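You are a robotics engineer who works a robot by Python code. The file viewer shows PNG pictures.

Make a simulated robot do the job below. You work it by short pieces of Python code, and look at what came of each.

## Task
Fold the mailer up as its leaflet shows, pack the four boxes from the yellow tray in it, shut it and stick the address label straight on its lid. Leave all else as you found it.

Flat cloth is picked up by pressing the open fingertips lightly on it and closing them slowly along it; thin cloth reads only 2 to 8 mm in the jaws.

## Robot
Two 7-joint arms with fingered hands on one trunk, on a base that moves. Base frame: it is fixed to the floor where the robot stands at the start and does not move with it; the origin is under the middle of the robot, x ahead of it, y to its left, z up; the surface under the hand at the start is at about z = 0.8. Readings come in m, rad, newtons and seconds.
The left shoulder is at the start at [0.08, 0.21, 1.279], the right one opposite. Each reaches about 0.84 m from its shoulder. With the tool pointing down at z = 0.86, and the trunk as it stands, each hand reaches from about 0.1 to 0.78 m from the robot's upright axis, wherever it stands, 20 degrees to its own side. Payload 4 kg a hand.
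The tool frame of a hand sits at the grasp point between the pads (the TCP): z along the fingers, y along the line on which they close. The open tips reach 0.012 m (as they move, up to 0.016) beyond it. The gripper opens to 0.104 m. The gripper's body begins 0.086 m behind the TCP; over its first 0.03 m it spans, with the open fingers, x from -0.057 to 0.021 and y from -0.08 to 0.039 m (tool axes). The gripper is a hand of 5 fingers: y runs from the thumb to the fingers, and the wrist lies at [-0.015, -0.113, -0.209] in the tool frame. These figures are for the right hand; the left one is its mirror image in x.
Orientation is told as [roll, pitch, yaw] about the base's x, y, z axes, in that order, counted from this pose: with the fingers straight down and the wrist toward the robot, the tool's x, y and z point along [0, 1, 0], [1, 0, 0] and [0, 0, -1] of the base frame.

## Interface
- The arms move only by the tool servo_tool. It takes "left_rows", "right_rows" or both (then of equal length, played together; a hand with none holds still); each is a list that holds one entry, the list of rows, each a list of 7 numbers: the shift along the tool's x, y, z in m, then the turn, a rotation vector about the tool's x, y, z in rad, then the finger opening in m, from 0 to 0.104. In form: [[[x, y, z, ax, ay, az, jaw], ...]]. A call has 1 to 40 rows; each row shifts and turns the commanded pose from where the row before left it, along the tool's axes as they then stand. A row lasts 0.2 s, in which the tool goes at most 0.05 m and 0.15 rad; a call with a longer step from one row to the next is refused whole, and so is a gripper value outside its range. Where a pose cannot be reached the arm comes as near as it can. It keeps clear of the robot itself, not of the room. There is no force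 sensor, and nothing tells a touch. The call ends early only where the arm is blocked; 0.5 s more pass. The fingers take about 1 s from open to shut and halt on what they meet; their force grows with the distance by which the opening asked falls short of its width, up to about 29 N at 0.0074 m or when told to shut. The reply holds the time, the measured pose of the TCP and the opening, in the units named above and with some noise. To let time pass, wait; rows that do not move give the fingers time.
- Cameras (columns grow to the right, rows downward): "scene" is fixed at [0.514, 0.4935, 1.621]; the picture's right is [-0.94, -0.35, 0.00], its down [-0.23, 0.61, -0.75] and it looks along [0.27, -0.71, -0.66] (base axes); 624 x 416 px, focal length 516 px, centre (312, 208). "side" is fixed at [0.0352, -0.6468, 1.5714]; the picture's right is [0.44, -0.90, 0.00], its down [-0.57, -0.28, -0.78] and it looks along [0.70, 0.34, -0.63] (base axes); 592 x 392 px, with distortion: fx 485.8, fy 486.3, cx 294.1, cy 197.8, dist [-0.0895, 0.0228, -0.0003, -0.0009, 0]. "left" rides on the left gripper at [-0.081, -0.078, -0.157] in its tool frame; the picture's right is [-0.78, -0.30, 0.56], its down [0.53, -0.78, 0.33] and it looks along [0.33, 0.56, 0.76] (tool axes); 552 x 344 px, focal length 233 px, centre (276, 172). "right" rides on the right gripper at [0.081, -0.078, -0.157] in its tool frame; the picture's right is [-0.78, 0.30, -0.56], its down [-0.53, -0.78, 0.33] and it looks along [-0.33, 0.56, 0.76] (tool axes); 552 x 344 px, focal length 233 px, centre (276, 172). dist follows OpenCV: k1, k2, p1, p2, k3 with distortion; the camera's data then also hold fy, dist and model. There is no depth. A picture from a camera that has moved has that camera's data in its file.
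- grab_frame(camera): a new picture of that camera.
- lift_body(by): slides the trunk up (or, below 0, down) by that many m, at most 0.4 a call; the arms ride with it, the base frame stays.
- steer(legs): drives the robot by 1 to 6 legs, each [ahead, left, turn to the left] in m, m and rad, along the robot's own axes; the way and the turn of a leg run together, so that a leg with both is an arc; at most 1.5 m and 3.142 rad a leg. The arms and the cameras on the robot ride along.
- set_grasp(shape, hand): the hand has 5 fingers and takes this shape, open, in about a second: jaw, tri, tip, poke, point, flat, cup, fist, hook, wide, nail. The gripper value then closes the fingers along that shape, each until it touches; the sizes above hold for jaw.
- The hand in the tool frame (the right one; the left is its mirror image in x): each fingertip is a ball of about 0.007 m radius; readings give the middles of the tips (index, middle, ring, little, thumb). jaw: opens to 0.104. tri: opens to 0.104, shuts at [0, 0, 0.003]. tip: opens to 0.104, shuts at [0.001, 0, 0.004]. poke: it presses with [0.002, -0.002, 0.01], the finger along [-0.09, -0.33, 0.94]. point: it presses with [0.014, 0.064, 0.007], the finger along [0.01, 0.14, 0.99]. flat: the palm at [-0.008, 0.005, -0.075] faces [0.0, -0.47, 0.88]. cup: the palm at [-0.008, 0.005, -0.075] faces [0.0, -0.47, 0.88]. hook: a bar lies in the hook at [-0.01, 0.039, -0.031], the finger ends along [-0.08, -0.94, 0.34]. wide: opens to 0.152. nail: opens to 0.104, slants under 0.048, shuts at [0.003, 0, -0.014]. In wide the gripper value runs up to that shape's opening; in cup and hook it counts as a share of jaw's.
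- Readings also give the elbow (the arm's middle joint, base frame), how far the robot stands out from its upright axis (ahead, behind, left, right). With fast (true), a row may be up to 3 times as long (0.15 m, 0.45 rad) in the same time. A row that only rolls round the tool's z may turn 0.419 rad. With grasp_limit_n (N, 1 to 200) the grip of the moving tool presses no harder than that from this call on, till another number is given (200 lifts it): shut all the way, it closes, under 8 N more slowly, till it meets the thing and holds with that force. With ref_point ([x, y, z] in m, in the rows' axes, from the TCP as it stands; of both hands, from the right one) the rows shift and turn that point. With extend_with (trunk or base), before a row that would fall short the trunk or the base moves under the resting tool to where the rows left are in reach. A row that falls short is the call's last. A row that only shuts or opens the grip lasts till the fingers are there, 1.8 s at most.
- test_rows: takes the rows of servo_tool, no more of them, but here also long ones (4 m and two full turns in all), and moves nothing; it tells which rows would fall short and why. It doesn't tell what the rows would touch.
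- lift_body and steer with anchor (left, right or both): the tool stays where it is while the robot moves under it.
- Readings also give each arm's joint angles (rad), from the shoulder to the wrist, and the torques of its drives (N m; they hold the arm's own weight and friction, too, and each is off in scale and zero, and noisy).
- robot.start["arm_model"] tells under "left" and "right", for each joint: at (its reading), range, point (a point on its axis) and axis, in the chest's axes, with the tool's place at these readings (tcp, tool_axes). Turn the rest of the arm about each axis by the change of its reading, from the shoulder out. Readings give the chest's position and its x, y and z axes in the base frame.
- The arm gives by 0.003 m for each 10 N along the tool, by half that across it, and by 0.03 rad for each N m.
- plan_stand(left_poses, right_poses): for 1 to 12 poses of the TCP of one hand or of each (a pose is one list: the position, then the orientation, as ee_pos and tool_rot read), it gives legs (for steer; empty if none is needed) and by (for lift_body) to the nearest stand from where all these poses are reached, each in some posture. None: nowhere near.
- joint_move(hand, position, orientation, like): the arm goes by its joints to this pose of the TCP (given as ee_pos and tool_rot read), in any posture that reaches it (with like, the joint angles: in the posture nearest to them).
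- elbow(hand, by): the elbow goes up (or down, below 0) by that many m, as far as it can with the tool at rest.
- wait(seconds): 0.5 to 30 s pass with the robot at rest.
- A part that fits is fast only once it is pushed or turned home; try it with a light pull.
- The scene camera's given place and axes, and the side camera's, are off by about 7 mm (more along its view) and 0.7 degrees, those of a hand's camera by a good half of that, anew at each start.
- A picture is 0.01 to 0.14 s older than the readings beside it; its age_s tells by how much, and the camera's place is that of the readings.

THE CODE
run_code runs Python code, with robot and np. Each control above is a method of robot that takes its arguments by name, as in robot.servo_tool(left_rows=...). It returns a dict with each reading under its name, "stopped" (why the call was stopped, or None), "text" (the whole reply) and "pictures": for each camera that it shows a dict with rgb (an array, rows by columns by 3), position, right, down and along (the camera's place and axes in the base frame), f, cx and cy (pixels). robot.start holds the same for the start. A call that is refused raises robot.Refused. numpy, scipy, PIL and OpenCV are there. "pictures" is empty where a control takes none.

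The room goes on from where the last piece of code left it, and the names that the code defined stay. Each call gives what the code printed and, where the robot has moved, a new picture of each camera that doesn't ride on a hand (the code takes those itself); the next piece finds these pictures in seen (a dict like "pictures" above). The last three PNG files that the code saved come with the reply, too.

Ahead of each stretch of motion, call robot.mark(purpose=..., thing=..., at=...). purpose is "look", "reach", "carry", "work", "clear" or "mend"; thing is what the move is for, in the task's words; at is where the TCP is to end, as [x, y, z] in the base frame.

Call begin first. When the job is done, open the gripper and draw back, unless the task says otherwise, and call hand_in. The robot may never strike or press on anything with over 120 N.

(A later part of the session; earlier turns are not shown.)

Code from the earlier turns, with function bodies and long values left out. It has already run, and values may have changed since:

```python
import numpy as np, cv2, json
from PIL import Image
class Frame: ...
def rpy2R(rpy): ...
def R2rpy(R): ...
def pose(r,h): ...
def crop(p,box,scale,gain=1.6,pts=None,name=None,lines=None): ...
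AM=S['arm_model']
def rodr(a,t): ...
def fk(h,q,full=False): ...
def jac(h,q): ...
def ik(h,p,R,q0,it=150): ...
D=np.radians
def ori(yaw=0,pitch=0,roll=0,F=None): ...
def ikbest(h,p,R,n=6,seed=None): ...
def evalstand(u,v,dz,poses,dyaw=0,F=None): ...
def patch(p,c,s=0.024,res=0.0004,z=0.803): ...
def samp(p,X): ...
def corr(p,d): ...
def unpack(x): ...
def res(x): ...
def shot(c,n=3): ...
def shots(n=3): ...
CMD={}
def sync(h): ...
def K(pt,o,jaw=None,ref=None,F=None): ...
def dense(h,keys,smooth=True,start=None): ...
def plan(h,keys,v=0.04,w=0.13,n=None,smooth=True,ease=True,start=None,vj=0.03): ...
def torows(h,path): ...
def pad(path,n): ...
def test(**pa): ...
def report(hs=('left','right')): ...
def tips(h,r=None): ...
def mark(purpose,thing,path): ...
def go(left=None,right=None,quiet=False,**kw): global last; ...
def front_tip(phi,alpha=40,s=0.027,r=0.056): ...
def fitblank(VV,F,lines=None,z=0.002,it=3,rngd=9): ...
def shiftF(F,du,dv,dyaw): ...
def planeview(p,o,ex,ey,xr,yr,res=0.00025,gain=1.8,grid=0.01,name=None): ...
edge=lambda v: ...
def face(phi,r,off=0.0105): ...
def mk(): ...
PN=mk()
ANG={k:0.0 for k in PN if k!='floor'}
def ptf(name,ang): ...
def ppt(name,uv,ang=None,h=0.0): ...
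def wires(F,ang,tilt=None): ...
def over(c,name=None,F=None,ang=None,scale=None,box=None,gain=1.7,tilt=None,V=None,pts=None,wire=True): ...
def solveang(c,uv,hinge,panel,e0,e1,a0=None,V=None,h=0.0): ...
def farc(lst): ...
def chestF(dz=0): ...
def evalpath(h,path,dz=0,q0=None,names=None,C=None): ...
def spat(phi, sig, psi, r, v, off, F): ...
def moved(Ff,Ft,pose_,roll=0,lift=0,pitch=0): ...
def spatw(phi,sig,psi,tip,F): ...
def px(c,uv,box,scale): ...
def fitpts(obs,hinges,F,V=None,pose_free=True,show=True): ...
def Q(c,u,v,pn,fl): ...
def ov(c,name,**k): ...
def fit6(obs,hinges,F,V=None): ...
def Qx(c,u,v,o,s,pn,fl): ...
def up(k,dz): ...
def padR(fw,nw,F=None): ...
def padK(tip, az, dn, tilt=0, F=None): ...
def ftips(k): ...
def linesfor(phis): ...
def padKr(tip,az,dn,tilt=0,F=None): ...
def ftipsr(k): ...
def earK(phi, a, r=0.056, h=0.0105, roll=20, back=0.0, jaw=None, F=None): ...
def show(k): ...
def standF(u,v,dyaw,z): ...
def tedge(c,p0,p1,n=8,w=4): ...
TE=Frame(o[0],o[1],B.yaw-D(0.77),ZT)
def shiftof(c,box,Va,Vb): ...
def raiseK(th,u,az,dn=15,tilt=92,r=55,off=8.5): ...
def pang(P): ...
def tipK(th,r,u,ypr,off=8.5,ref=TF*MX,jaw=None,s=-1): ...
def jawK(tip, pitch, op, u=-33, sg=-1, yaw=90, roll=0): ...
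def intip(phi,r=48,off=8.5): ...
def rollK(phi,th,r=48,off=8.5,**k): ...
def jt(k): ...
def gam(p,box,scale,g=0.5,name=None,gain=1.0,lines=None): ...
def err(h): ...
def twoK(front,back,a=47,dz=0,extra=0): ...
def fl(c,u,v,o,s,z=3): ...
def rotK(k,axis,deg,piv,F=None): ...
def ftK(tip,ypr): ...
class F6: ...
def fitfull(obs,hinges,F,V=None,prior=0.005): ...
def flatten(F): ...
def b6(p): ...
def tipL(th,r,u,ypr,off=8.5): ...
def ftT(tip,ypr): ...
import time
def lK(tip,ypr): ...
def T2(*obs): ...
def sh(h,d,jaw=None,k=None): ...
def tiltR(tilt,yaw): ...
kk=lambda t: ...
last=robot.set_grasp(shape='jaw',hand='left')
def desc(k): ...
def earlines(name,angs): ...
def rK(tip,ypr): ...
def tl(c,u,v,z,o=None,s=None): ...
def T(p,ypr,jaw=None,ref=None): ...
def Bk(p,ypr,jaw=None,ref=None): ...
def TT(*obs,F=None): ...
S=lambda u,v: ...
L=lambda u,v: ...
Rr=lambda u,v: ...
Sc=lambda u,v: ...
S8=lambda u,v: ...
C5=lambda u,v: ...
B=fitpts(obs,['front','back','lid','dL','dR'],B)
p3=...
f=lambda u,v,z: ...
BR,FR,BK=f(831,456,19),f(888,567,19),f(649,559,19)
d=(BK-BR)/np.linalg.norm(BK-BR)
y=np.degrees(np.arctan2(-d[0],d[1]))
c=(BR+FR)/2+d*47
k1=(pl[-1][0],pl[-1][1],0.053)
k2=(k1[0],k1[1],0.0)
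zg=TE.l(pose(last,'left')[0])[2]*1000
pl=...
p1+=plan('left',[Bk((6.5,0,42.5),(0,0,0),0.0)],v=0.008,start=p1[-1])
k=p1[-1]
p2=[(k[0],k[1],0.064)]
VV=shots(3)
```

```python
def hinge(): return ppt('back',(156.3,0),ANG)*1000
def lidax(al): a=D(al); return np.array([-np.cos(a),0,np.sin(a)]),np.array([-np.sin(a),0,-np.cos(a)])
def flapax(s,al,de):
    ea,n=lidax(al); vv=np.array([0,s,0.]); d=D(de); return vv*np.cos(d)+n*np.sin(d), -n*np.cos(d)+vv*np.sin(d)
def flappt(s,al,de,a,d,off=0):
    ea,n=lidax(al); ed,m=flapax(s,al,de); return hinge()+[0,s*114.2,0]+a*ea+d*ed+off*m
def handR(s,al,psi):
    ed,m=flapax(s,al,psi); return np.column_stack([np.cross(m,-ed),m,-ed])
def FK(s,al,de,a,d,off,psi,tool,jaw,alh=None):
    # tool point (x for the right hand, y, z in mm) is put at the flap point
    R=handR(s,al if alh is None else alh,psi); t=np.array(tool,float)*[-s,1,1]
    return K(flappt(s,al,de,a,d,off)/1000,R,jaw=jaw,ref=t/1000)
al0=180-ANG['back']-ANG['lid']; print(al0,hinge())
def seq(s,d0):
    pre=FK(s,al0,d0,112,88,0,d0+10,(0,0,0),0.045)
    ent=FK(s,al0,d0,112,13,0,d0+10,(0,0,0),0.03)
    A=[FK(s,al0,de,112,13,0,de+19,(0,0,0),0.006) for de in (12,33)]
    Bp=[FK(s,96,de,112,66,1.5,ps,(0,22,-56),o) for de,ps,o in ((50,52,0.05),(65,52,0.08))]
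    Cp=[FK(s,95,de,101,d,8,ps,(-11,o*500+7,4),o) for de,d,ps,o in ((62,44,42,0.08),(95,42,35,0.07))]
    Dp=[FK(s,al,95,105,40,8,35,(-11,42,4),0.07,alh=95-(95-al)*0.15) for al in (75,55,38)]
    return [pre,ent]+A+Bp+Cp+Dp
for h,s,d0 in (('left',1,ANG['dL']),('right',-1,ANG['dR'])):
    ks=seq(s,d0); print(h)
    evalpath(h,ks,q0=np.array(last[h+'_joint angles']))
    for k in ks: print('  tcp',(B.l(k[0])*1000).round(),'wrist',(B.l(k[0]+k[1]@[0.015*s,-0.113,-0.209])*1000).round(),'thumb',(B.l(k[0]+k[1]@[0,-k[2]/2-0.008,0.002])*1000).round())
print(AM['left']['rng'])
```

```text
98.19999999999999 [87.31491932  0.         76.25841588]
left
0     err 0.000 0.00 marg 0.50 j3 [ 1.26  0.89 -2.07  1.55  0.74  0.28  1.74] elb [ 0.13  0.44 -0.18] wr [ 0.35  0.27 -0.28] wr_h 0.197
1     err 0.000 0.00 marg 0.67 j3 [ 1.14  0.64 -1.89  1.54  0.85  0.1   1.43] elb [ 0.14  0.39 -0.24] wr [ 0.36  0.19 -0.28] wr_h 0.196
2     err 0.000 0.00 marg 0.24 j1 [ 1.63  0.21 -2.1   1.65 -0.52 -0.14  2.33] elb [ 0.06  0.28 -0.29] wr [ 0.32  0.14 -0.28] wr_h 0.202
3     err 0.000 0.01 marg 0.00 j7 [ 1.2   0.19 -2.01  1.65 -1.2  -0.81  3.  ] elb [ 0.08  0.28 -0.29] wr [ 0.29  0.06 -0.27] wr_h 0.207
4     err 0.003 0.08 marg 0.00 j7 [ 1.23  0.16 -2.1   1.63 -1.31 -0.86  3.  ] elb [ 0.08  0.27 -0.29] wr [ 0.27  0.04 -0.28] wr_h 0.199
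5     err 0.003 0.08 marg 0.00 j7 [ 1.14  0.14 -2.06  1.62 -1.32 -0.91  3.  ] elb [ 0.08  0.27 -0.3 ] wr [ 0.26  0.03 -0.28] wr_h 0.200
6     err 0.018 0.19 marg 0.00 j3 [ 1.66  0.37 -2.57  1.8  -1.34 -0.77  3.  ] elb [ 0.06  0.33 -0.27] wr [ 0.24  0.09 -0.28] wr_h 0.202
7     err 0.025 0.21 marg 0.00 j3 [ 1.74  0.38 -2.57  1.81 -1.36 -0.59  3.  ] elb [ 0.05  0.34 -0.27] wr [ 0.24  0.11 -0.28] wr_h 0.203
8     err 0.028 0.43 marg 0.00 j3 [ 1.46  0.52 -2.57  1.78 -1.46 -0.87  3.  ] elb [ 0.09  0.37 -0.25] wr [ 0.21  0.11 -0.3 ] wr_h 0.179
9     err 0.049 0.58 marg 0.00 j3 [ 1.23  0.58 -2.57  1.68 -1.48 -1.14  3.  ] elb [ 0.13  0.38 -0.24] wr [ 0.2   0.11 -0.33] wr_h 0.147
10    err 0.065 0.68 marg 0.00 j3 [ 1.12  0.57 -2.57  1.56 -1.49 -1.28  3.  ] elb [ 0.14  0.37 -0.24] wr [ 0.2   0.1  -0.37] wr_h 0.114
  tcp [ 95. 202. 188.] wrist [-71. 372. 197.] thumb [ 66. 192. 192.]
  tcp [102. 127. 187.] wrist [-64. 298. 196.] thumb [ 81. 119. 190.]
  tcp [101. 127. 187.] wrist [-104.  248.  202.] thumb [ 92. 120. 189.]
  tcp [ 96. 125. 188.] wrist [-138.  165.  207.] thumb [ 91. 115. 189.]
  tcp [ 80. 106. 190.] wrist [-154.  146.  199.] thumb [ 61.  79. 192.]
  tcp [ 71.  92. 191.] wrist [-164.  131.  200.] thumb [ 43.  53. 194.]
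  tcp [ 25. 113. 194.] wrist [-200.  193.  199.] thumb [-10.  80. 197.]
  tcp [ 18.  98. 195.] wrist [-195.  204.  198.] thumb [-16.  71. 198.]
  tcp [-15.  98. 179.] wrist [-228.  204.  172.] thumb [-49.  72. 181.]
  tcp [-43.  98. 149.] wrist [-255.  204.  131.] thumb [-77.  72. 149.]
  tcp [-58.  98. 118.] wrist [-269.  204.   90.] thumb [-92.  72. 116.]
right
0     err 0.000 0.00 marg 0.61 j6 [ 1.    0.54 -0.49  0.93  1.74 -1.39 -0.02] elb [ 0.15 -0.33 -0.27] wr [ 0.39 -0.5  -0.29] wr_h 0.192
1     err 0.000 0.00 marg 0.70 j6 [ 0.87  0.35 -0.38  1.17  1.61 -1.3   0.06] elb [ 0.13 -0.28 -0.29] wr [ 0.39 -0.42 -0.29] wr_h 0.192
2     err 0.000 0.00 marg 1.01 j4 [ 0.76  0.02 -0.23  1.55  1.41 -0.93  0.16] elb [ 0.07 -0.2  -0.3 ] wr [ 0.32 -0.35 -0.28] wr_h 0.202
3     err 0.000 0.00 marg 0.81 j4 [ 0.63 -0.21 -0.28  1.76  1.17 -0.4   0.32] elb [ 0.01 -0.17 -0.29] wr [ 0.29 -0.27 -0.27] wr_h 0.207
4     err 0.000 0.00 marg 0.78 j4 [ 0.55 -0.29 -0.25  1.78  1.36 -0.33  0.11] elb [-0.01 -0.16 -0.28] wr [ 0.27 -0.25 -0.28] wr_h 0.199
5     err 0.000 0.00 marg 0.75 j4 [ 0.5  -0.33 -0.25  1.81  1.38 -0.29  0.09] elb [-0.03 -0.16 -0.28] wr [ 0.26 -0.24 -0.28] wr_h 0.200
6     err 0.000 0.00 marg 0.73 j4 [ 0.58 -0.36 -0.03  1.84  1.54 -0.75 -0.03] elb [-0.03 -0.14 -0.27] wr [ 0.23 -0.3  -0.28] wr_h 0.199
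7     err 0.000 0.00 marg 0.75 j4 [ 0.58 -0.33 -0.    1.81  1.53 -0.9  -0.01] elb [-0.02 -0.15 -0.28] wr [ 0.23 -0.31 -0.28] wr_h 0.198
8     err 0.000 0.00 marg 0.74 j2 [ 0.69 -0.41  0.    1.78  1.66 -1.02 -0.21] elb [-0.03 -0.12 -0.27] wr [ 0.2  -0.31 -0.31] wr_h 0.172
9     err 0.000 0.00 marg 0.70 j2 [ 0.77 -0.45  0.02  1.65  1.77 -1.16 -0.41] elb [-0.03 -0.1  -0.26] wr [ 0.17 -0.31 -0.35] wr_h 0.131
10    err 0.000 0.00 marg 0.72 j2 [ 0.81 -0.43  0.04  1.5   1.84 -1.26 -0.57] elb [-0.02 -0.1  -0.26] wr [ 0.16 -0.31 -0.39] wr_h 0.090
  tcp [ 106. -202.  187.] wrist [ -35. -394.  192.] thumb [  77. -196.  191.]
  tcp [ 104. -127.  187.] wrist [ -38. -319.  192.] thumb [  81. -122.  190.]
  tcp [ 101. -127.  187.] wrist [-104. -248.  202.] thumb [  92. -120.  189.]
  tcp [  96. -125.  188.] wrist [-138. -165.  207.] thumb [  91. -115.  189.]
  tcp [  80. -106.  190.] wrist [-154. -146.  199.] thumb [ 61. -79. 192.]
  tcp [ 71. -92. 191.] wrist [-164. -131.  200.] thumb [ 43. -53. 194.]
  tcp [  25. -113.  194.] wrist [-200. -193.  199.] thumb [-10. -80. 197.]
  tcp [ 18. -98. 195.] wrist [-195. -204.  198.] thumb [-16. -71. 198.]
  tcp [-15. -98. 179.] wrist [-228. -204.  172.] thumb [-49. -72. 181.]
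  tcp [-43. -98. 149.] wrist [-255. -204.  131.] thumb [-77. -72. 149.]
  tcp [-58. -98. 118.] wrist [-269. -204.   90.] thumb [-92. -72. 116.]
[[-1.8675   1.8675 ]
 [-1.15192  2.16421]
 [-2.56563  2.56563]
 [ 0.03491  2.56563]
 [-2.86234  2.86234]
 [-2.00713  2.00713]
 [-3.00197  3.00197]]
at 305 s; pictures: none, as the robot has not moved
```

```python
C=chestF(); print(B.l(C.o))
def seq(s,d0):
    pre=FK(s,al0,d0,112,88,0,d0+10,(0,0,0),0.045)
    ent=FK(s,al0,d0,112,13,0,d0+10,(0,0,0),0.03)
    A=[FK(s,al0,de,112,13,0,de+19,(0,0,0),0.006) for de in (33,)]
    Bp=[FK(s,96,de,112,66,1.5,ps,(0,22,-56),o) for de,ps,o in ((65,52,0.08),)]
    Cp=[FK(s,95,de,101,d,8,ps,(-11,o*500+7,4),o) for de,d,ps,o in ((62,44,40,0.08),(95,42,28,0.07))]
    Dp=[FK(s,al,95,105,40,8,ps,(-11,42,4),0.07,alh=95) for al,ps in ((65,24),(38,20))]
    return [pre,ent]+A+Bp+Cp+Dp
for du in (0,-0.05):
    C2=standF(B.l(C.o)[0]+du,0.0,0,C.o[2]); print('back',du)
    evalpath('right',seq(-1,ANG['dR']),q0=np.array(last['right_joint angles']),C=C2)
    pth=plan('left',[Bk((6,0,110),(0,0,0),0.06),Bk((5,120,150),(3,0,-35),0.05),Bk((45,228,182),(12,0,-78),0.045)]+seq(1,ANG['dL']),v=0.06,w=0.3)
    evalpath('left',pth,q0=np.array(last['left_joint angles']),C=C2)
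gam(VV['side'],(415,225,530,340),10,0.7,'s.png',1.6); gam(VV['scene'],(340,100,430,180),13,0.7,'c.png',1.6)
```

```text
[-0.42720697  0.10713101  0.4802    ]
back 0
0     err 0.000 0.00 marg 0.83 j6 [ 0.98  0.32 -0.63  1.24  1.68 -1.18  0.07] elb [ 0.11 -0.28 -0.29] wr [ 0.39 -0.39 -0.29] wr_h 0.192
1     err 0.000 0.00 marg 0.95 j6 [ 0.75  0.18 -0.5   1.37  1.56 -1.06  0.12] elb [ 0.1  -0.24 -0.3 ] wr [ 0.39 -0.32 -0.29] wr_h 0.192
2     err 0.000 0.00 marg 0.79 j4 [ 0.86 -0.36 -0.78  1.77  0.7  -0.15  0.62] elb [-0.01 -0.13 -0.28] wr [ 0.29 -0.16 -0.27] wr_h 0.207
3     err 0.000 0.00 marg 0.73 j2 [ 0.68 -0.43 -0.72  1.79  0.74  0.01  0.56] elb [-0.04 -0.13 -0.27] wr [ 0.26 -0.13 -0.28] wr_h 0.200
4     err 0.000 0.00 marg 0.66 j2 [-0.59 -0.49  0.31  1.89  0.93  0.1   0.82] elb [-0.06 -0.29 -0.26] wr [ 0.23 -0.2  -0.28] wr_h 0.199
5     err 0.000 0.00 marg 0.52 j2 [-1.12 -0.64  0.66  1.85  0.61  0.16  1.39] elb [-0.02 -0.38 -0.23] wr [ 0.24 -0.23 -0.28] wr_h 0.197
6     err 0.000 0.00 marg 0.41 j2 [-1.04 -0.75  0.51  1.81  0.32  0.33  1.66] elb [-0.04 -0.39 -0.21] wr [ 0.21 -0.25 -0.31] wr_h 0.170
7     err 0.000 0.00 marg 0.41 j2 [-1.02 -0.75  0.46  1.65  0.14  0.52  1.82] elb [-0.04 -0.39 -0.21] wr [ 0.19 -0.27 -0.36] wr_h 0.124
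0     err 0.000 0.00 marg 0.55 j6 [ 0.38  0.48 -1.41  1.69 -0.09 -1.45  1.09] elb [ 0.2   0.28 -0.27] wr [ 0.32  0.01 -0.19] wr_h 0.286
1     err 0.000 0.00 marg 0.51 j6 [ 0.33  0.31 -1.08  1.86 -0.13 -1.5   0.81] elb [ 0.15  0.25 -0.29] wr [ 0.32  0.05 -0.15] wr_h 0.333
2     err 0.000 0.00 marg 0.55 j4 [ 0.64  0.02 -0.86  2.02  0.14 -1.32  0.39] elb [ 0.06  0.22 -0.3 ] wr [ 0.32  0.16 -0.15] wr_h 0.331
3     err 0.000 0.00 marg 0.57 j4 [ 0.69 -0.05 -0.5   1.99  0.59 -1.32  0.11] elb [ 0.05  0.2  -0.3 ] wr [ 0.31  0.25 -0.17] wr_h 0.310
4     err 0.000 0.00 marg 0.64 j6 [ 0.7  -0.03 -0.21  1.85  0.98 -1.37 -0.04] elb [ 0.05  0.2  -0.3 ] wr [ 0.31  0.33 -0.2 ] wr_h 0.277
5     err 0.000 0.00 marg 0.60 j6 [ 0.75  0.05 -0.09  1.64  1.27 -1.41 -0.09] elb [ 0.07  0.21 -0.3 ] wr [ 0.31  0.39 -0.25] wr_h 0.235
6     err 0.000 0.00 marg 0.69 j6 [ 0.74  0.13 -0.11  1.45  1.44 -1.32  0.01] elb [ 0.09  0.22 -0.3 ] wr [ 0.33  0.4  -0.28] wr_h 0.203
7     err 0.000 0.00 marg 0.89 j6 [ 0.61  0.12 -0.16  1.44  1.47 -1.11  0.13] elb [ 0.09  0.22 -0.3 ] wr [ 0.36  0.35 -0.28] wr_h 0.197
8     err 0.000 0.00 marg 1.06 j6 [ 0.49  0.06 -0.21  1.5   1.45 -0.94  0.16] elb [ 0.07  0.21 -0.3 ] wr [ 0.36  0.3  -0.28] wr_h 0.196
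9     err 0.000 0.00 marg 0.89 j4 [ 0.44 -0.12 -0.27  1.68  1.3  -0.56  0.25] elb [ 0.02  0.19 -0.3 ] wr [ 0.32  0.25 -0.28] wr_h 0.202
10    err 0.000 0.00 marg 0.80 j4 [ 0.62 -0.27 -0.59  1.76  0.7  -0.17  0.72] elb [-0.01  0.16 -0.28] wr [ 0.29  0.18 -0.27] wr_h 0.206
11    err 0.000 0.00 marg 0.79 j4 [ 0.79 -0.36 -0.75  1.77  0.48 -0.11  0.84] elb [-0.01  0.14 -0.28] wr [ 0.29  0.16 -0.27] wr_h 0.206
12    err 0.000 0.00 marg 0.76 j2 [ 0.77 -0.4  -0.77  1.77  0.46 -0.05  0.84] elb [-0.02  0.13 -0.27] wr [ 0.28  0.14 -0.28] wr_h 0.203
13    err 0.000 0.00 marg 0.73 j2 [ 0.52 -0.42 -0.59  1.81  0.51  0.01  0.83] elb [-0.05  0.15 -0.27] wr [ 0.25  0.14 -0.28] wr_h 0.200
14    err 0.000 0.00 marg 0.63 j2 [-0.74 -0.52  0.42  1.88  0.72  0.09  1.08] elb [-0.05  0.32 -0.25] wr [ 0.23  0.21 -0.28] wr_h 0.198
15    err 0.000 0.00 marg 0.45 j2 [-1.08 -0.7   0.58  1.85  0.44  0.24  1.55] elb [-0.03  0.39 -0.22] wr [ 0.22  0.24 -0.29] wr_h 0.186
16    err 0.000 0.00 marg 0.40 j2 [-1.02 -0.75  0.47  1.74  0.21  0.43  1.75] elb [-0.04  0.39 -0.21] wr [ 0.19  0.26 -0.33] wr_h 0.146
17    err 0.000 0.00 marg 0.41 j2 [-1.02 -0.74  0.46  1.65  0.13  0.51  1.81] elb [-0.04  0.39 -0.21] wr [ 0.19  0.27 -0.36] wr_h 0.124
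back -0.05
0     err 0.000 0.00 marg 0.88 j6 [ 0.77  0.47 -0.5   1.04  1.73 -1.12  0.03] elb [ 0.16 -0.3  -0.28] wr [ 0.44 -0.39 -0.29] wr_h 0.192
1     err 0.000 0.00 marg 1.00 j6 [ 0.53  0.34 -0.34  1.18  1.6  -1.01  0.09] elb [ 0.15 -0.26 -0.29] wr [ 0.44 -0.32 -0.29] wr_h 0.192
2     err 0.000 0.00 marg 0.69 j1 [ 1.18 -0.17 -1.19  1.63 -0.06 -0.15  1.48] elb [ 0.04 -0.16 -0.29] wr [ 0.34 -0.16 -0.27] wr_h 0.207
3     err 0.000 0.00 marg 0.81 j1 [ 1.06 -0.32 -1.07  1.67  0.01 -0.05  1.29] elb [ 0.01 -0.13 -0.28] wr [ 0.31 -0.13 -0.28] wr_h 0.200
4     err 0.000 0.00 marg 0.79 j4 [-0.68 -0.32  0.46  1.78  0.67 -0.01  1.06] elb [-0.01 -0.27 -0.28] wr [ 0.28 -0.2  -0.28] wr_h 0.199
5     err 0.000 0.00 marg 0.49 j1 [-1.38 -0.56  0.92  1.73  0.59  0.1   1.46] elb [ 0.03 -0.37 -0.25] wr [ 0.29 -0.23 -0.28] wr_h 0.197
6     err 0.000 0.00 marg 0.49 j2 [-1.24 -0.66  0.72  1.72  0.31  0.26  1.74] elb [ 0.   -0.39 -0.23] wr [ 0.26 -0.25 -0.31] wr_h 0.170
7     err 0.000 0.00 marg 0.49 j2 [-1.2  -0.66  0.65  1.57  0.11  0.45  1.91] elb [-0.   -0.39 -0.23] wr [ 0.24 -0.27 -0.36] wr_h 0.124
0     err 0.000 0.00 marg 0.63 j6 [ 0.3   0.65 -1.37  1.54  0.07 -1.37  1.12] elb [ 0.24  0.28 -0.24] wr [ 0.37  0.01 -0.19] wr_h 0.286
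1     err 0.000 0.00 marg 0.57 j6 [ 0.38  0.58 -1.22  1.71  0.09 -1.44  0.96] elb [ 0.22  0.29 -0.25] wr [ 0.37  0.05 -0.15] wr_h 0.333
2     err 0.000 0.00 marg 0.71 j4 [ 0.75  0.33 -1.11  1.85  0.28 -1.26  0.61] elb [ 0.13  0.28 -0.29] wr [ 0.37  0.16 -0.15] wr_h 0.330
3     err 0.000 0.00 marg 0.73 j4 [ 0.87  0.16 -0.8   1.83  0.64 -1.23  0.25] elb [ 0.09  0.25 -0.3 ] wr [ 0.36  0.25 -0.17] wr_h 0.310
4     err 0.000 0.00 marg 0.76 j6 [ 0.87  0.14 -0.51  1.71  1.   -1.25  0.05] elb [ 0.09  0.24 -0.3 ] wr [ 0.36  0.33 -0.2 ] wr_h 0.277
5     err 0.000 0.00 marg 0.74 j6 [ 0.87  0.19 -0.35  1.5   1.31 -1.27 -0.06] elb [ 0.1   0.25 -0.3 ] wr [ 0.36  0.39 -0.25] wr_h 0.235
6     err 0.000 0.00 marg 0.81 j6 [ 0.77  0.27 -0.27  1.3   1.5  -1.19  0.01] elb [ 0.12  0.26 -0.29] wr [ 0.38  0.4  -0.28] wr_h 0.203
7     err 0.000 0.00 marg 0.99 j6 [ 0.58  0.28 -0.23  1.27  1.52 -1.02  0.12] elb [ 0.13  0.25 -0.29] wr [ 0.41  0.35 -0.28] wr_h 0.197
8     err 0.000 0.00 marg 1.13 j6 [ 0.42  0.22 -0.21  1.33  1.49 -0.87  0.15] elb [ 0.12  0.23 -0.3 ] wr [ 0.41  0.3  -0.28] wr_h 0.196
9     err 0.000 0.00 marg 1.04 j4 [ 0.35  0.05 -0.25  1.53  1.28 -0.5   0.32] elb [ 0.07  0.21 -0.3 ] wr [ 0.37  0.25 -0.28] wr_h 0.202
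10    err 0.000 0.00 marg 0.94 j4 [ 0.63 -0.05 -0.71  1.63  0.02 -0.16  1.53] elb [ 0.04  0.2  -0.3 ] wr [ 0.34  0.18 -0.27] wr_h 0.206
11    err 0.000 0.00 marg 0.73 j1 [ 1.14 -0.18 -1.17  1.64 -0.23 -0.14  1.63] elb [ 0.04  0.16 -0.29] wr [ 0.34  0.16 -0.27] wr_h 0.206
12    err 0.000 0.00 marg 0.71 j1 [ 1.16 -0.27 -1.17  1.64 -0.11 -0.09  1.44] elb [ 0.03  0.14 -0.29] wr [ 0.33  0.14 -0.28] wr_h 0.203
13    err 0.000 0.00 marg 0.86 j2 [ 0.88 -0.29 -0.92  1.7   0.06 -0.05  1.28] elb [ 0.    0.15 -0.28] wr [ 0.3   0.14 -0.28] wr_h 0.200
14    err 0.000 0.00 marg 0.78 j2 [-0.95 -0.37  0.67  1.77  0.77  0.01  1.05] elb [-0.    0.31 -0.27] wr [ 0.28  0.21 -0.28] wr_h 0.198
15    err 0.000 0.00 marg 0.53 j2 [-1.31 -0.62  0.81  1.74  0.46  0.18  1.61] elb [ 0.02  0.39 -0.24] wr [ 0.27  0.24 -0.29] wr_h 0.186
16    err 0.000 0.00 marg 0.48 j2 [-1.21 -0.67  0.67  1.66  0.19  0.36  1.83] elb [-0.    0.39 -0.23] wr [ 0.24  0.26 -0.33] wr_h 0.146
17    err 0.000 0.00 marg 0.50 j2 [-1.2  -0.65  0.65  1.58  0.1   0.45  1.91] elb [-0.    0.39 -0.23] wr [ 0.24  0.27 -0.36] wr_h 0.124
at 305 s; pictures: s.png, c.png
```

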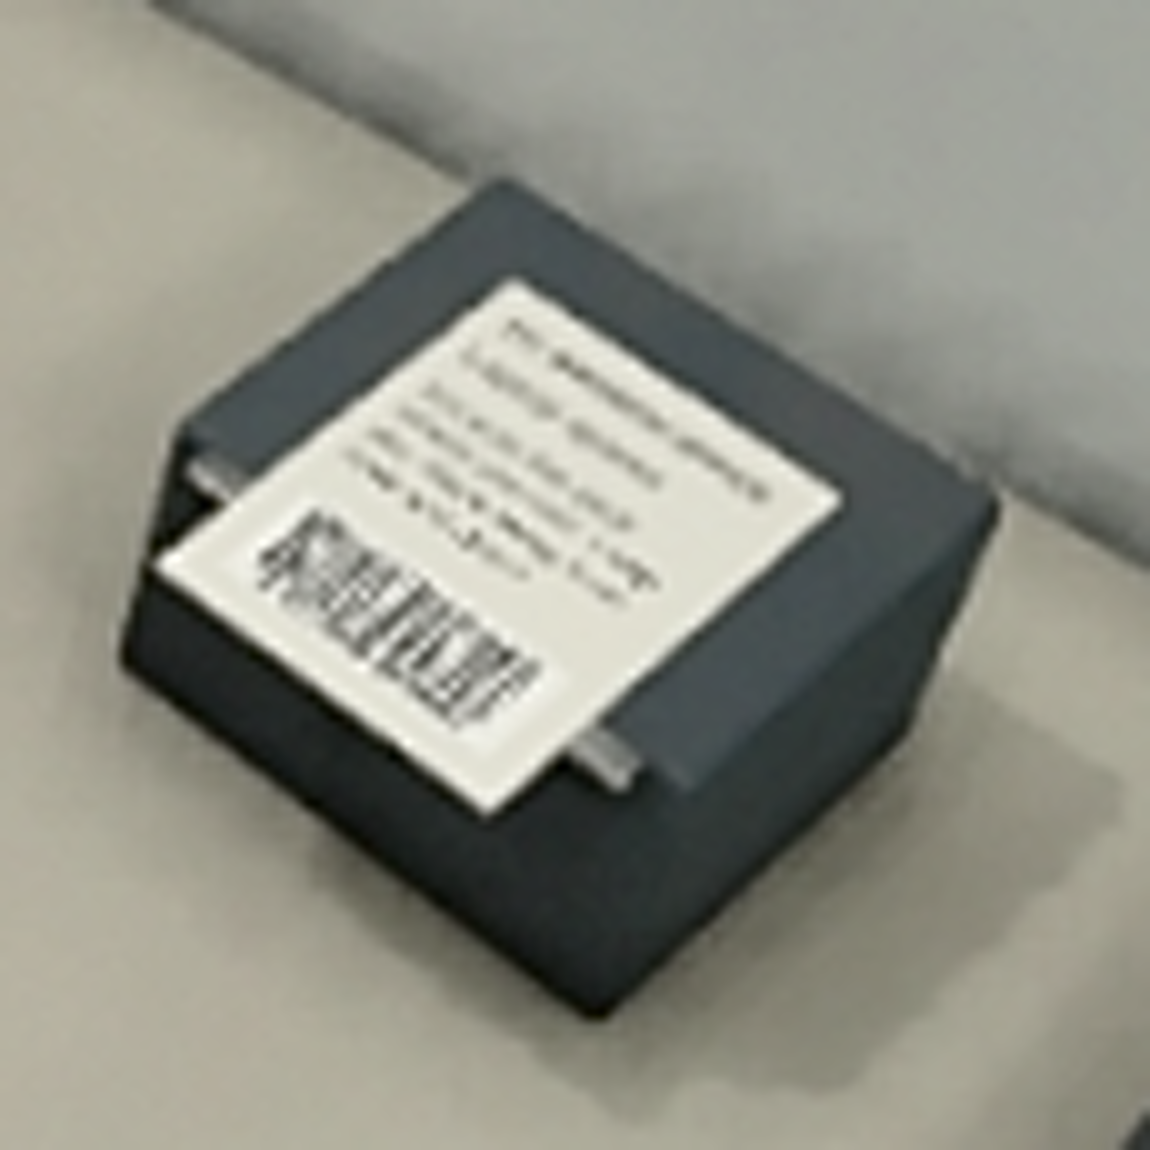

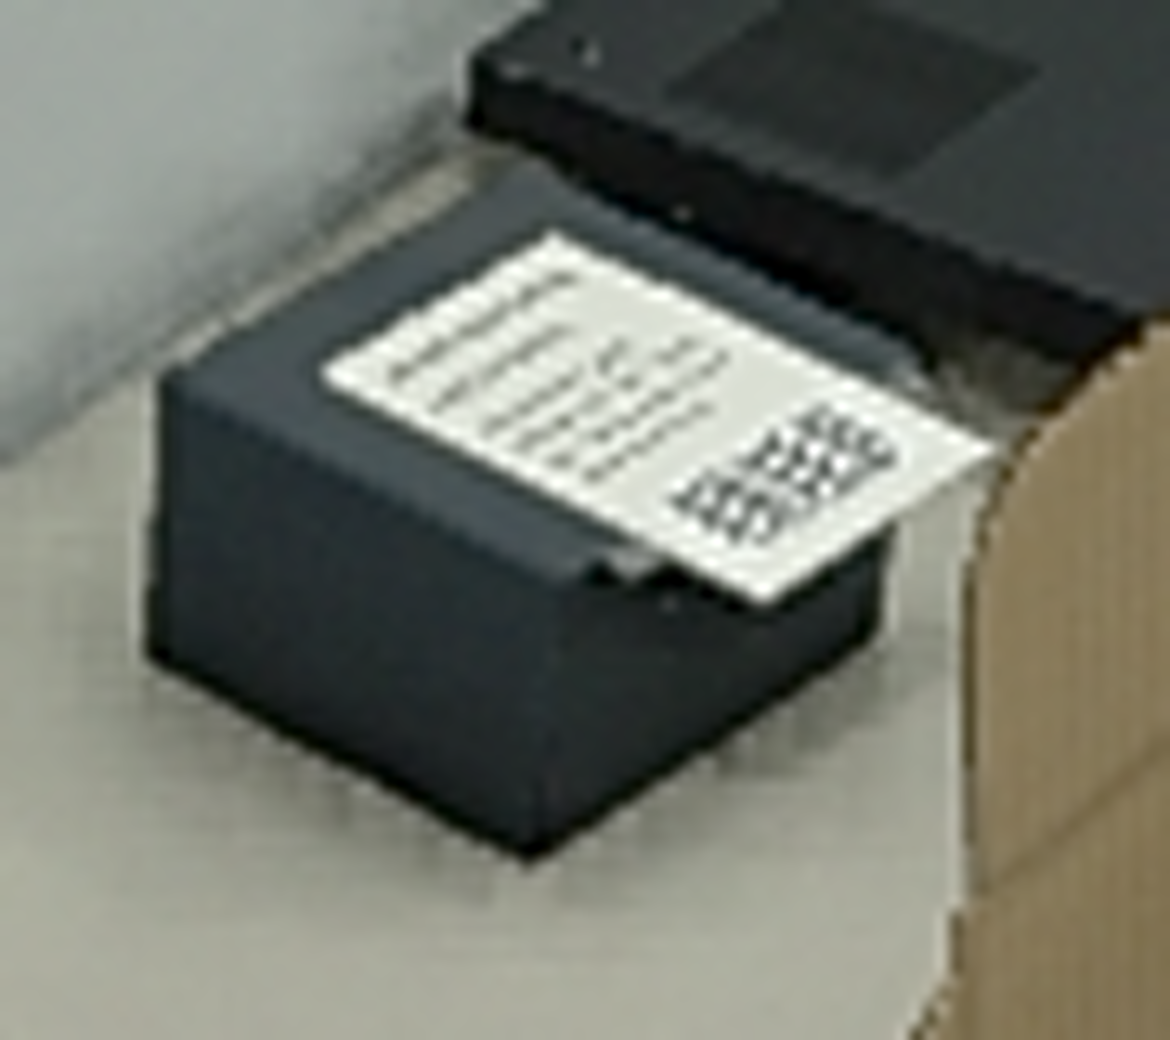

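```python
import time
print(PN)
VV=shots(3)
ov('side','a.png'); ov('scene','b.png')
report()
```

```text
{'floor': (None, None, None, [(-81.3, -125.7), (81.3, -125.7), (81.3, 125.7), (-81.3, 125.7)]), 'front': ('floor', (-81.3, 0), (0, 1), [(-81.3, -122.4), (-156.5, -122.4), (-156.5, -10), (-150, -7), (-146.5, 0), (-150, 7), (-156.5, 10), (-156.5, 122.4), (-81.3, 122.4)]), 'back': ('floor', (81.3, 0), (0, -1), [(81.3, -122.4), (156.3, -122.4), (156.3, 122.4), (81.3, 122.4)]), 'lid': ('back', (156.3, 0), (0, -1), [(156.3, -114.2), (315.6, -114.2), (315.6, 114.2), (156.3, 114.2)]), 'tuck': ('lid', (315.6, 0), (0, -1), [(315.6, -109.3), (368, -109.3), (379, -105), (384, -94), (384, 94), (379, 105), (368, 109.3), (315.6, 109.3)]), 'efL': ('front', (0, 122.4), (1, 0), [(-84, 122.4), (-84, 196), (-87, 199.2), (-139, 199.2), (-150.5, 175), (-154, 122.4)]), 'ebL': ('back', (0, 122.4), (1, 0), [(84, 122.4), (84, 196), (87, 199.2), (139, 199.2), (150.5, 175), (154, 122.4)]), 'outL': ('floor', (0, 125.7), (1, 0), [(-83, 125.7), (-83, 201.2), (83, 201.2), (83, 125.7)]), 'spL': ('outL', (0, 201.2), (1, 0), [(-79, 201.2), (-79, 208.2), (79, 208.2), (79, 201.2)]), 'inL': ('spL', (0, 208.2), (1, 0), [(-79, 208.2), (-75.5, 280), (-58, 280), (-57, 283), (-30, 283), (-29, 280), (29, 280), (30, 283), (57, 283), (58, 280), (75.5, 280), (79, 208.2)]), 'dL': ('lid', (0, 114.2), (1, 0), [(158.5, 114.2), (161, 128), (170, 143), (188, 160), (208, 172), (228, 180), (287, 180), (309, 114.2)]), 'efR': ('front', (0, -122.4), (-1, 0), [(-84, -122.4), (-84, -196), (-87, -199.2), (-139, -199.2), (-150.5, -175), (-154, -122.4)]), 'ebR': ('back', (0, -122.4), (-1, 0), [(84, -122.4), (84, -196), (87, -199.2), (139, -199.2), (150.5, -175), (154, -122.4)]), 'outR': ('floor', (0, -125.7), (-1, 0), [(-83, -125.7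), (-83, -201.2), (83, -201.2), (83, -125.7)]), 'spR': ('outR', (0, -201.2), (-1, 0), [(-79, -201.2), (-79, -208.2), (79, -208.2), (79, -201.2)]), 'inR': ('spR', (0, -208.2), (-1, 0), [(-79, -208.2), (-75.5, -280), (-58, -280), (-57, -283), (-30, -283), (-29, -280), (29, -280), (30, -283), (57, -283), (58, -280), (75.5, -280), (79, -208.2)]), 'dR': ('lid', (0, -114.2), (-1, 0), [(158.5, -114.2), (161, -128), (170, -143), (188, -160), (208, -172), (228, -180), (287, -180), (309, -114.2)])}
left tcp [ 6.7 -1.4 43.5] ypr [-0.1  0.1 -0.1] err [ 0.2 -1.4  1. ] [-0.1  0.1 -0.1] gap 0.0635 q [-0.1   0.92 -1.64  1.32  0.29 -1.38  1.65] tau [0.36, 6.48, 3.19, 4.9, -1.14, -0.14, -0.03]
right tcp [ -28.7 -237.7  149.9] ypr [ 75.5 -19.8  -0.1] err [-0.3  0.8 -0.1] [-0.2 -0.  -0.1] gap 0.0402 q [ 1.49  1.26 -1.8   1.28  2.36 -1.32 -1.77] tau [-0.52, 11.33, 5.16, 1.74, 1.04, -0.2, 0.05]
at 305 s; pictures: a.png, b.png
```

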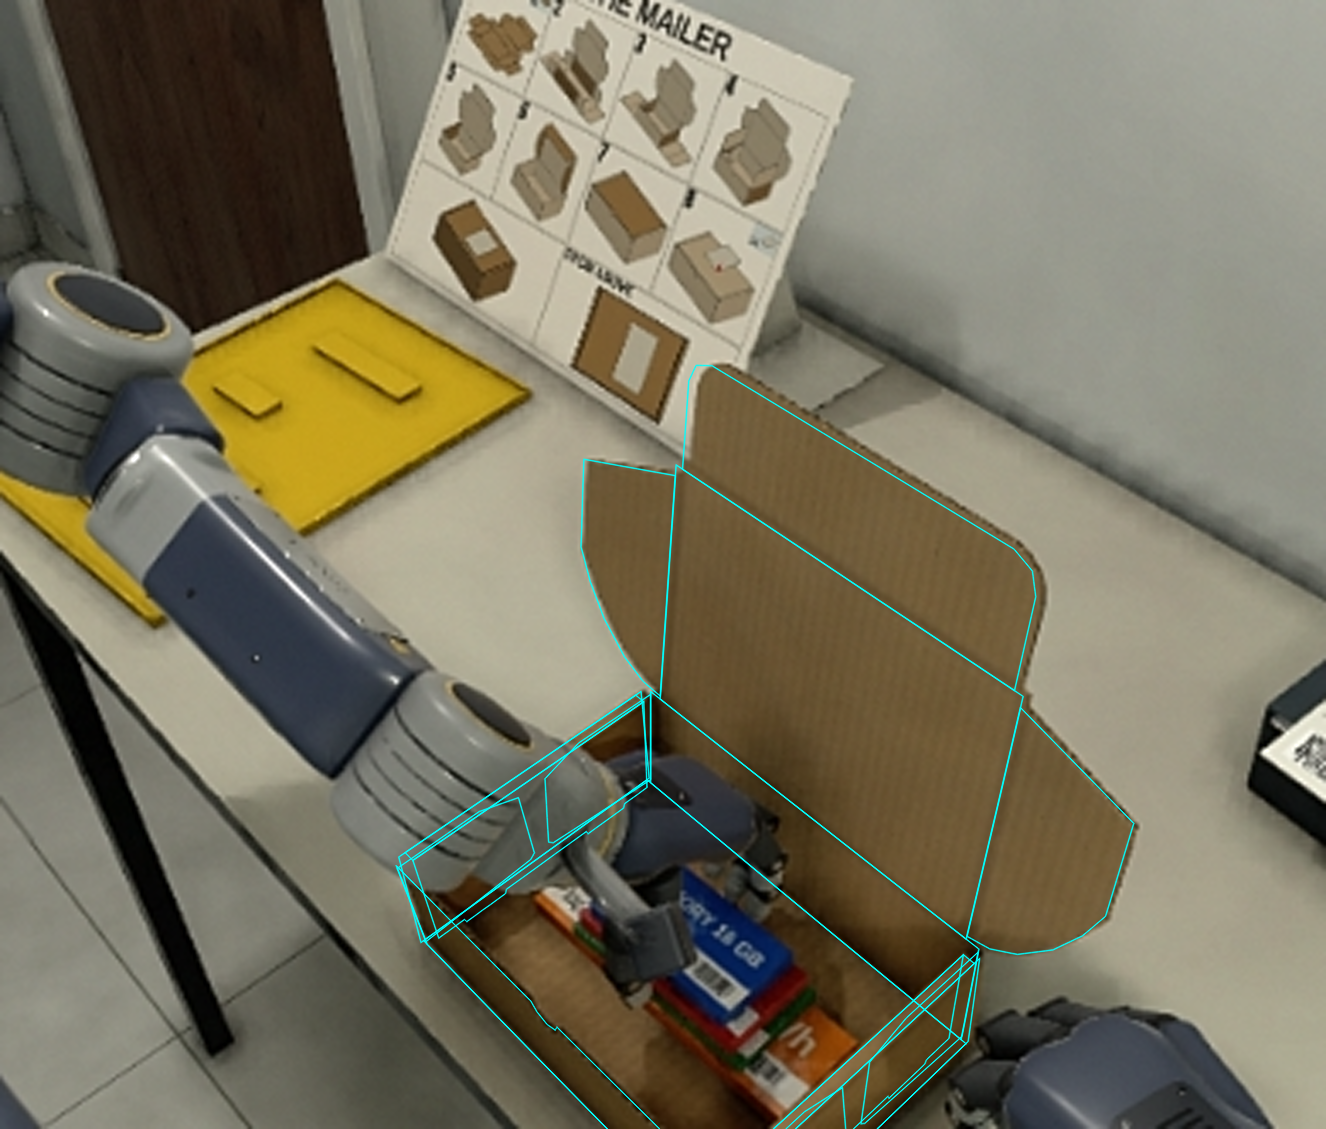

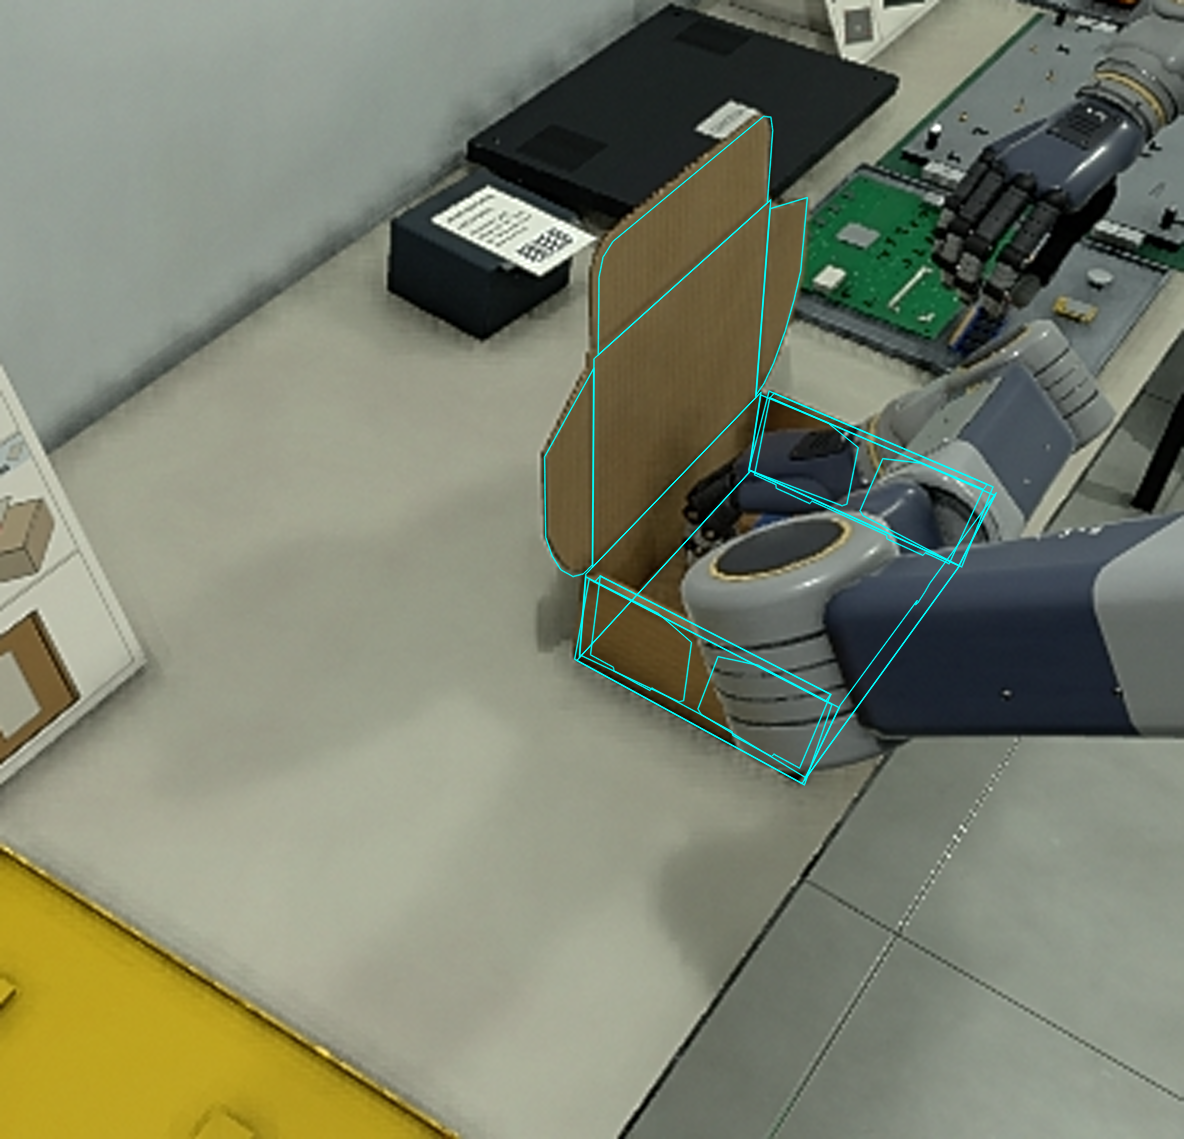

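```python
d0L,d0R=ANG['dL'],ANG['dR']
sL=seq(1,d0L); sR=seq(-1,d0R)
for k in sL: print('L',desc(k))
for k in sR: print('R',desc(k))
pL=plan('left',[Bk((6.5,0,75),(0,0,0),0.064),Bk((6,6,112),(0,0,0),0.064),Bk((5,120,150),(3,0,-35),0.05)],v=0.04,w=0.14)
test(left=pL)
C2=standF(-0.477,0.0,0,1.28)
print(B.l(chestF().o), chestF().yaw-B.yaw)
evalpath('left',[pL[-1],Bk((45,228,182),(12,0,-78),0.045)]+sL,q0=np.array(last['left_joint angles']),C=C2)
print()
evalpath('right',[CMD['right']+(0.04,),Bk((45,-228,182),(-12,0,78),0.045)]+sR,q0=np.array(last['right_joint angles']),C=C2)
print(AM['left']['rng'],AM['right']['rng'])
```

```text
L ([94.6, 201.8, 188.4], [15.9, 7.9, -87.8], 0.045, [[125.0, 206.0, 195.0], [66.0, 192.0, 192.0]])
L ([102.0, 127.1, 187.3], [15.9, 7.9, -87.8], 0.03, [[126.0, 129.0, 195.0], [81.0, 119.0, 190.0]])
L ([96.3, 125.1, 188.1], [52.3, 5.0, -83.5], 0.006, [[107.0, 131.0, 198.0], [91.0, 115.0, 189.0]])
L ([70.6, 91.6, 190.6], [52.2, 3.7, -85.3], 0.08, [[104.0, 126.0, 198.0], [43.0, 53.0, 194.0]])
L ([23.7, 114.8, 194.3], [40.1, 3.8, -86.8], 0.08, [[63.0, 142.0, 202.0], [-12.0, 82.0, 197.0]])
L ([15.9, 102.3, 194.9], [28.1, 4.4, -87.6], 0.07, [[56.0, 119.0, 202.0], [-21.0, 80.0, 198.0]])
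L ([-32.7, 105.3, 168.7], [24.1, 4.6, -88.0], 0.07, [[8.0, 119.0, 176.0], [-71.0, 86.0, 172.0]])
L ([-60.1, 108.1, 123.5], [20.1, 4.7, -88.3], 0.07, [[-18.0, 119.0, 131.0], [-100.0, 91.0, 127.0]])
R ([106.5, -202.1, 186.7], [-8.0, 8.1, 88.9], 0.045, [[134.0, -202.0, 172.0], [77.0, -196.0, 191.0]])
R ([103.8, -127.2, 187.0], [-8.0, 8.1, 88.9], 0.03, [[124.0, -126.0, 173.0], [81.0, -122.0, 190.0]])
R ([96.3, -125.1, 188.1], [-52.3, 5.0, 83.5], 0.006, [[104.0, -131.0, 176.0], [91.0, -115.0, 189.0]])
R ([70.6, -91.6, 190.6], [-52.2, 3.7, 85.3], 0.08, [[101.0, -126.0, 176.0], [43.0, -53.0, 194.0]])
R ([23.7, -114.8, 194.3], [-40.1, 3.8, 86.8], 0.08, [[61.0, -142.0, 180.0], [-12.0, -82.0, 197.0]])
R ([15.9, -102.3, 194.9], [-28.1, 4.4, 87.6], 0.07, [[54.0, -119.0, 181.0], [-21.0, -80.0, 198.0]])
R ([-32.7, -105.3, 168.7], [-24.1, 4.6, 88.0], 0.07, [[6.0, -119.0, 154.0], [-71.0, -86.0, 172.0]])
R ([-60.1, -108.1, 123.5], [-20.1, 4.7, 88.3], 0.07, [[-20.0, -119.0, 109.0], [-100.0, -91.0, 127.0]])
left 8 every row is in reach
[-0.42720697  0.10713101  0.4802    ] -0.0048475734670068715
0     err 0.000 0.00 marg 0.60 j1 [ 1.27  0.8  -1.72  1.84  0.8  -0.8   0.86] elb [ 0.12  0.42 -0.21] wr [ 0.36  0.25 -0.17] wr_h 0.313
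1     err 0.000 0.00 marg 0.81 j6 [ 1.04  0.27 -0.57  1.36  1.53 -1.19 -0.04] elb [ 0.1   0.27 -0.29] wr [ 0.37  0.41 -0.27] wr_h 0.211
2     err 0.000 0.00 marg 0.97 j6 [ 0.73  0.3  -0.37  1.26  1.56 -1.03  0.11] elb [ 0.13  0.26 -0.29] wr [ 0.41  0.37 -0.28] wr_h 0.197
3     err 0.000 0.00 marg 1.16 j6 [ 0.52  0.23 -0.33  1.33  1.51 -0.85  0.15] elb [ 0.12  0.24 -0.3 ] wr [ 0.41  0.3  -0.28] wr_h 0.196
4     err 0.000 0.00 marg 0.67 j1 [ 1.2  -0.18 -1.21  1.64 -0.08 -0.15  1.48] elb [ 0.04  0.16 -0.29] wr [ 0.34  0.16 -0.27] wr_h 0.207
5     err 0.000 0.00 marg 0.79 j1 [ 1.07 -0.33 -1.08  1.66 -0.01 -0.05  1.29] elb [ 0.01  0.13 -0.28] wr [ 0.31  0.13 -0.28] wr_h 0.200
6     err 0.000 0.00 marg 0.78 j4 [-0.64 -0.31  0.43  1.78  0.66 -0.02  1.06] elb [-0.01  0.27 -0.28] wr [ 0.28  0.2  -0.28] wr_h 0.199
7     err 0.000 0.00 marg 0.50 j1 [-1.37 -0.55  0.92  1.74  0.61  0.09  1.43] elb [ 0.03  0.37 -0.25] wr [ 0.29  0.23 -0.28] wr_h 0.197
8     err 0.000 0.00 marg 0.50 j2 [-1.24 -0.66  0.72  1.73  0.32  0.26  1.72] elb [ 0.    0.39 -0.23] wr [ 0.25  0.25 -0.31] wr_h 0.170
9     err 0.000 0.00 marg 0.49 j2 [-1.2  -0.66  0.65  1.58  0.11  0.45  1.9 ] elb [-0.    0.39 -0.23] wr [ 0.24  0.27 -0.36] wr_h 0.124

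0     err 0.000 0.00 marg 0.56 j6 [ 1.27  0.79 -1.26  1.39  1.73 -1.45 -1.38] elb [ 0.12 -0.41 -0.21] wr [ 0.42 -0.41 -0.17] wr_h 0.308
1     err 0.000 0.00 marg 0.79 j6 [ 0.99  0.27 -0.51  1.35  1.52 -1.21 -0.05] elb [ 0.1  -0.27 -0.29] wr [ 0.37 -0.41 -0.27] wr_h 0.211
2     err 0.000 0.00 marg 0.83 j6 [ 0.65  0.44 -0.3   1.04  1.63 -1.18  0.04] elb [ 0.16 -0.28 -0.28] wr [ 0.44 -0.39 -0.29] wr_h 0.192
3     err 0.000 0.00 marg 0.97 j6 [ 0.45  0.33 -0.23  1.19  1.56 -1.03  0.09] elb [ 0.15 -0.25 -0.29] wr [ 0.44 -0.32 -0.29] wr_h 0.192
4     err 0.000 0.00 marg 0.71 j1 [ 1.16 -0.16 -1.18  1.64 -0.11 -0.15  1.54] elb [ 0.04 -0.17 -0.29] wr [ 0.34 -0.16 -0.27] wr_h 0.207
5     err 0.000 0.00 marg 0.81 j1 [ 1.06 -0.32 -1.07  1.67 -0.02 -0.05  1.31] elb [ 0.01 -0.13 -0.28] wr [ 0.31 -0.13 -0.28] wr_h 0.200
6     err 0.000 0.00 marg 0.78 j4 [-0.68 -0.32  0.46  1.78  0.65 -0.01  1.09] elb [-0.01 -0.27 -0.28] wr [ 0.28 -0.2  -0.28] wr_h 0.199
7     err 0.000 0.00 marg 0.49 j1 [-1.37 -0.56  0.92  1.74  0.59  0.1   1.47] elb [ 0.03 -0.37 -0.25] wr [ 0.29 -0.23 -0.28] wr_h 0.197
8     err 0.000 0.00 marg 0.49 j2 [-1.24 -0.66  0.72  1.73  0.31  0.26  1.74] elb [ 0.   -0.39 -0.23] wr [ 0.25 -0.25 -0.31] wr_h 0.170
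9     err 0.000 0.00 marg 0.49 j2 [-1.2  -0.66  0.65  1.57  0.11  0.45  1.91] elb [-0.   -0.39 -0.23] wr [ 0.24 -0.27 -0.36] wr_h 0.124
[[-1.8675   1.8675 ]
 [-1.15192  2.16421]
 [-2.56563  2.56563]
 [ 0.03491  2.56563]
 [-2.86234  2.86234]
 [-2.00713  2.00713]
 [-3.00197  3.00197]] [[-1.8675   1.8675 ]
 [-1.15192  2.16421]
 [-2.56563  2.56563]
 [ 0.03491  2.56563]
 [-2.86234  2.86234]
 [-2.00713  2.00713]
 [-3.00197  3.00197]]
at 305 s; pictures: scene, side
```

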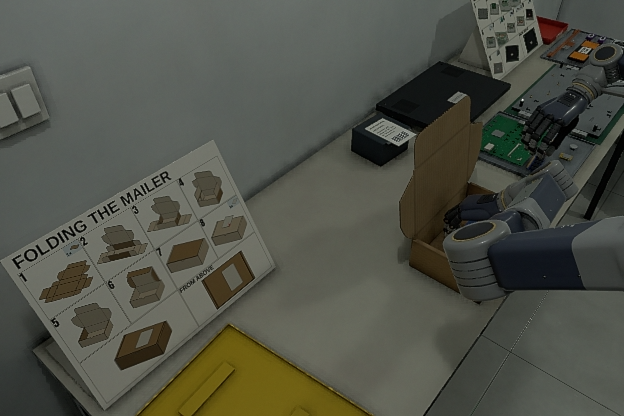

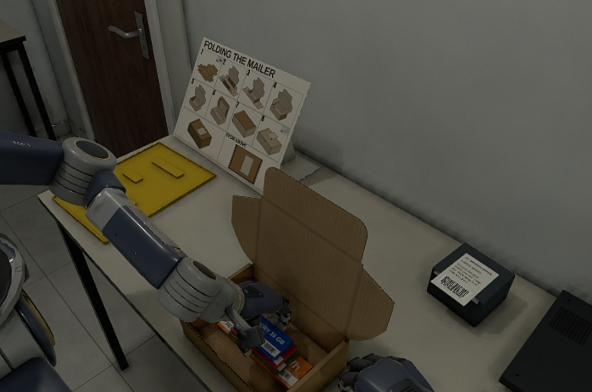

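```python
mark('clear','memory box in the mailer',pL)
go(left=pL)
cB=B.l(chestF().o); d=B.R@np.array([-0.477-cB[0],-cB[1],0]); leg=(chestF().R.T@d)
print(leg)
robot.mark(purpose='reach',thing="dust flaps of the mailer's lid",at=[round(float(a),4) for a in CMD['left'][0]])
last=robot.steer(legs=[[float(leg[0]),float(leg[1]),0.0]],anchor='both')
print(last['stopped'],last['text'][:300])
report(); print(B.l(chestF().o), chestF().yaw-B.yaw)
sync('left'); sync('right')
```

```text
t 306.7 chest z 1.2781
left tcp [  5.8 120.3 152.6] ypr [  2.9  -0.2 -35. ] err [0.8 0.3 2.6] [ 0.  -0.2 -0.1] gap 0.0507 q [ 0.97  0.88 -1.9   1.99  0.29 -0.88  1.57] tau [-0.01, 4.3, 3.92, 6.6, -0.74, 0.74, -0.07]
right tcp [ -28.6 -237.6  149.8] ypr [ 75.5 -19.8  -0.1] err [-0.1  0.8 -0.2] [-0.2 -0.  -0.1] gap 0.0402 q [ 1.49  1.26 -1.79  1.28  2.36 -1.32 -1.77] tau [-0.52, 11.31, 5.1, 1.73, 1.01, -0.16, 0.05]
[-0.04873759 -0.10887884  0.        ]
None clock: 309.9
left_ee_pos: [0.5058, -0.2607, 0.9516]
left_tool_rot: [-0.607, -0.004, -0.286]
left_finger_gap: 0.0501
left_shape: jaw
left_fingertips: [[-0.0062, 0.0315, 0.0039], [0.0109, 0.0329, 0.0041], [0.0284, 0.0334, -0.0004], [0.0433, 0.0352, -0.0118], [0.0002, -0.0322, 0.0031]]
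left_joint angle
left tcp [  7.5 119.7 151.6] ypr [  2.9  -0.2 -34.8] err [ 2.5 -0.3  1.6] [ 0.2 -0.2 -0.1] gap 0.0501 q [ 1.16  1.2  -1.96  1.86  0.72 -0.52  1.35] tau [0.23, 4.53, 4.45, 5.23, -0.47, 0.95, -0.04]
right tcp [ -28.5 -237.9  150.9] ypr [ 75.4 -19.7  -0.1] err [-0.   0.6  0.9] [-0.4 -0.  -0.2] gap 0.0402 q [ 1.3   1.23 -1.79  1.42  2.3  -1.05 -1.55] tau [-0.22, 10.44, 5.34, 2.27, 0.92, 0.06, 0.04]
[-0.47640148  0.00061833  0.4773    ] -0.006206426908695883
at 310 s; pictures: scene, side
```

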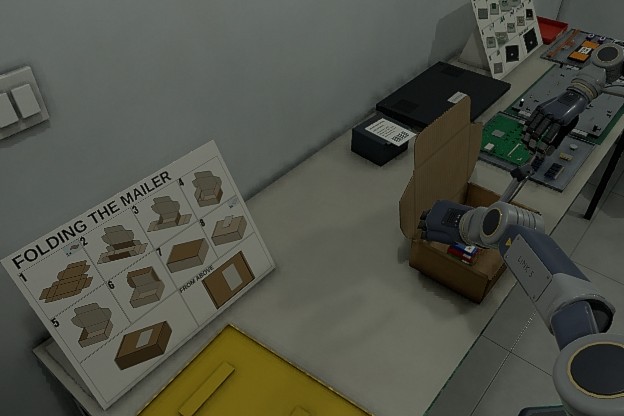

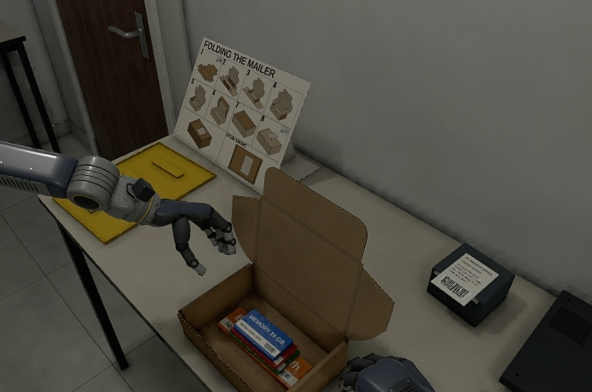

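```python
time.sleep(0.6); VV=shots(4)
W=wires(B,ANG)
gam(VV['side'],(160,150,420,392),5,0.7,'a.png',1.3,lines=W)
gam(VV['scene'],(380,80,560,320),5,0.7,'b.png',1.5,lines=W)
gam(VV['scene'],(0,140,290,416),4.5,0.8,'c.png',1.8)
pL=plan('left',[Bk((45,228,182),(12,0,-78),0.045),sL[0]],v=0.04,w=0.14)
pR=plan('right',[Bk((20,-250,175),(20,-8,50),0.045),sR[0]],v=0.04,w=0.14)
test(left=pL,right=pR)
```

```text
left 9 every row is in reach
right 16 every row is in reach
at 310 s; pictures: scene, side, a.png, b.png, c.png
```

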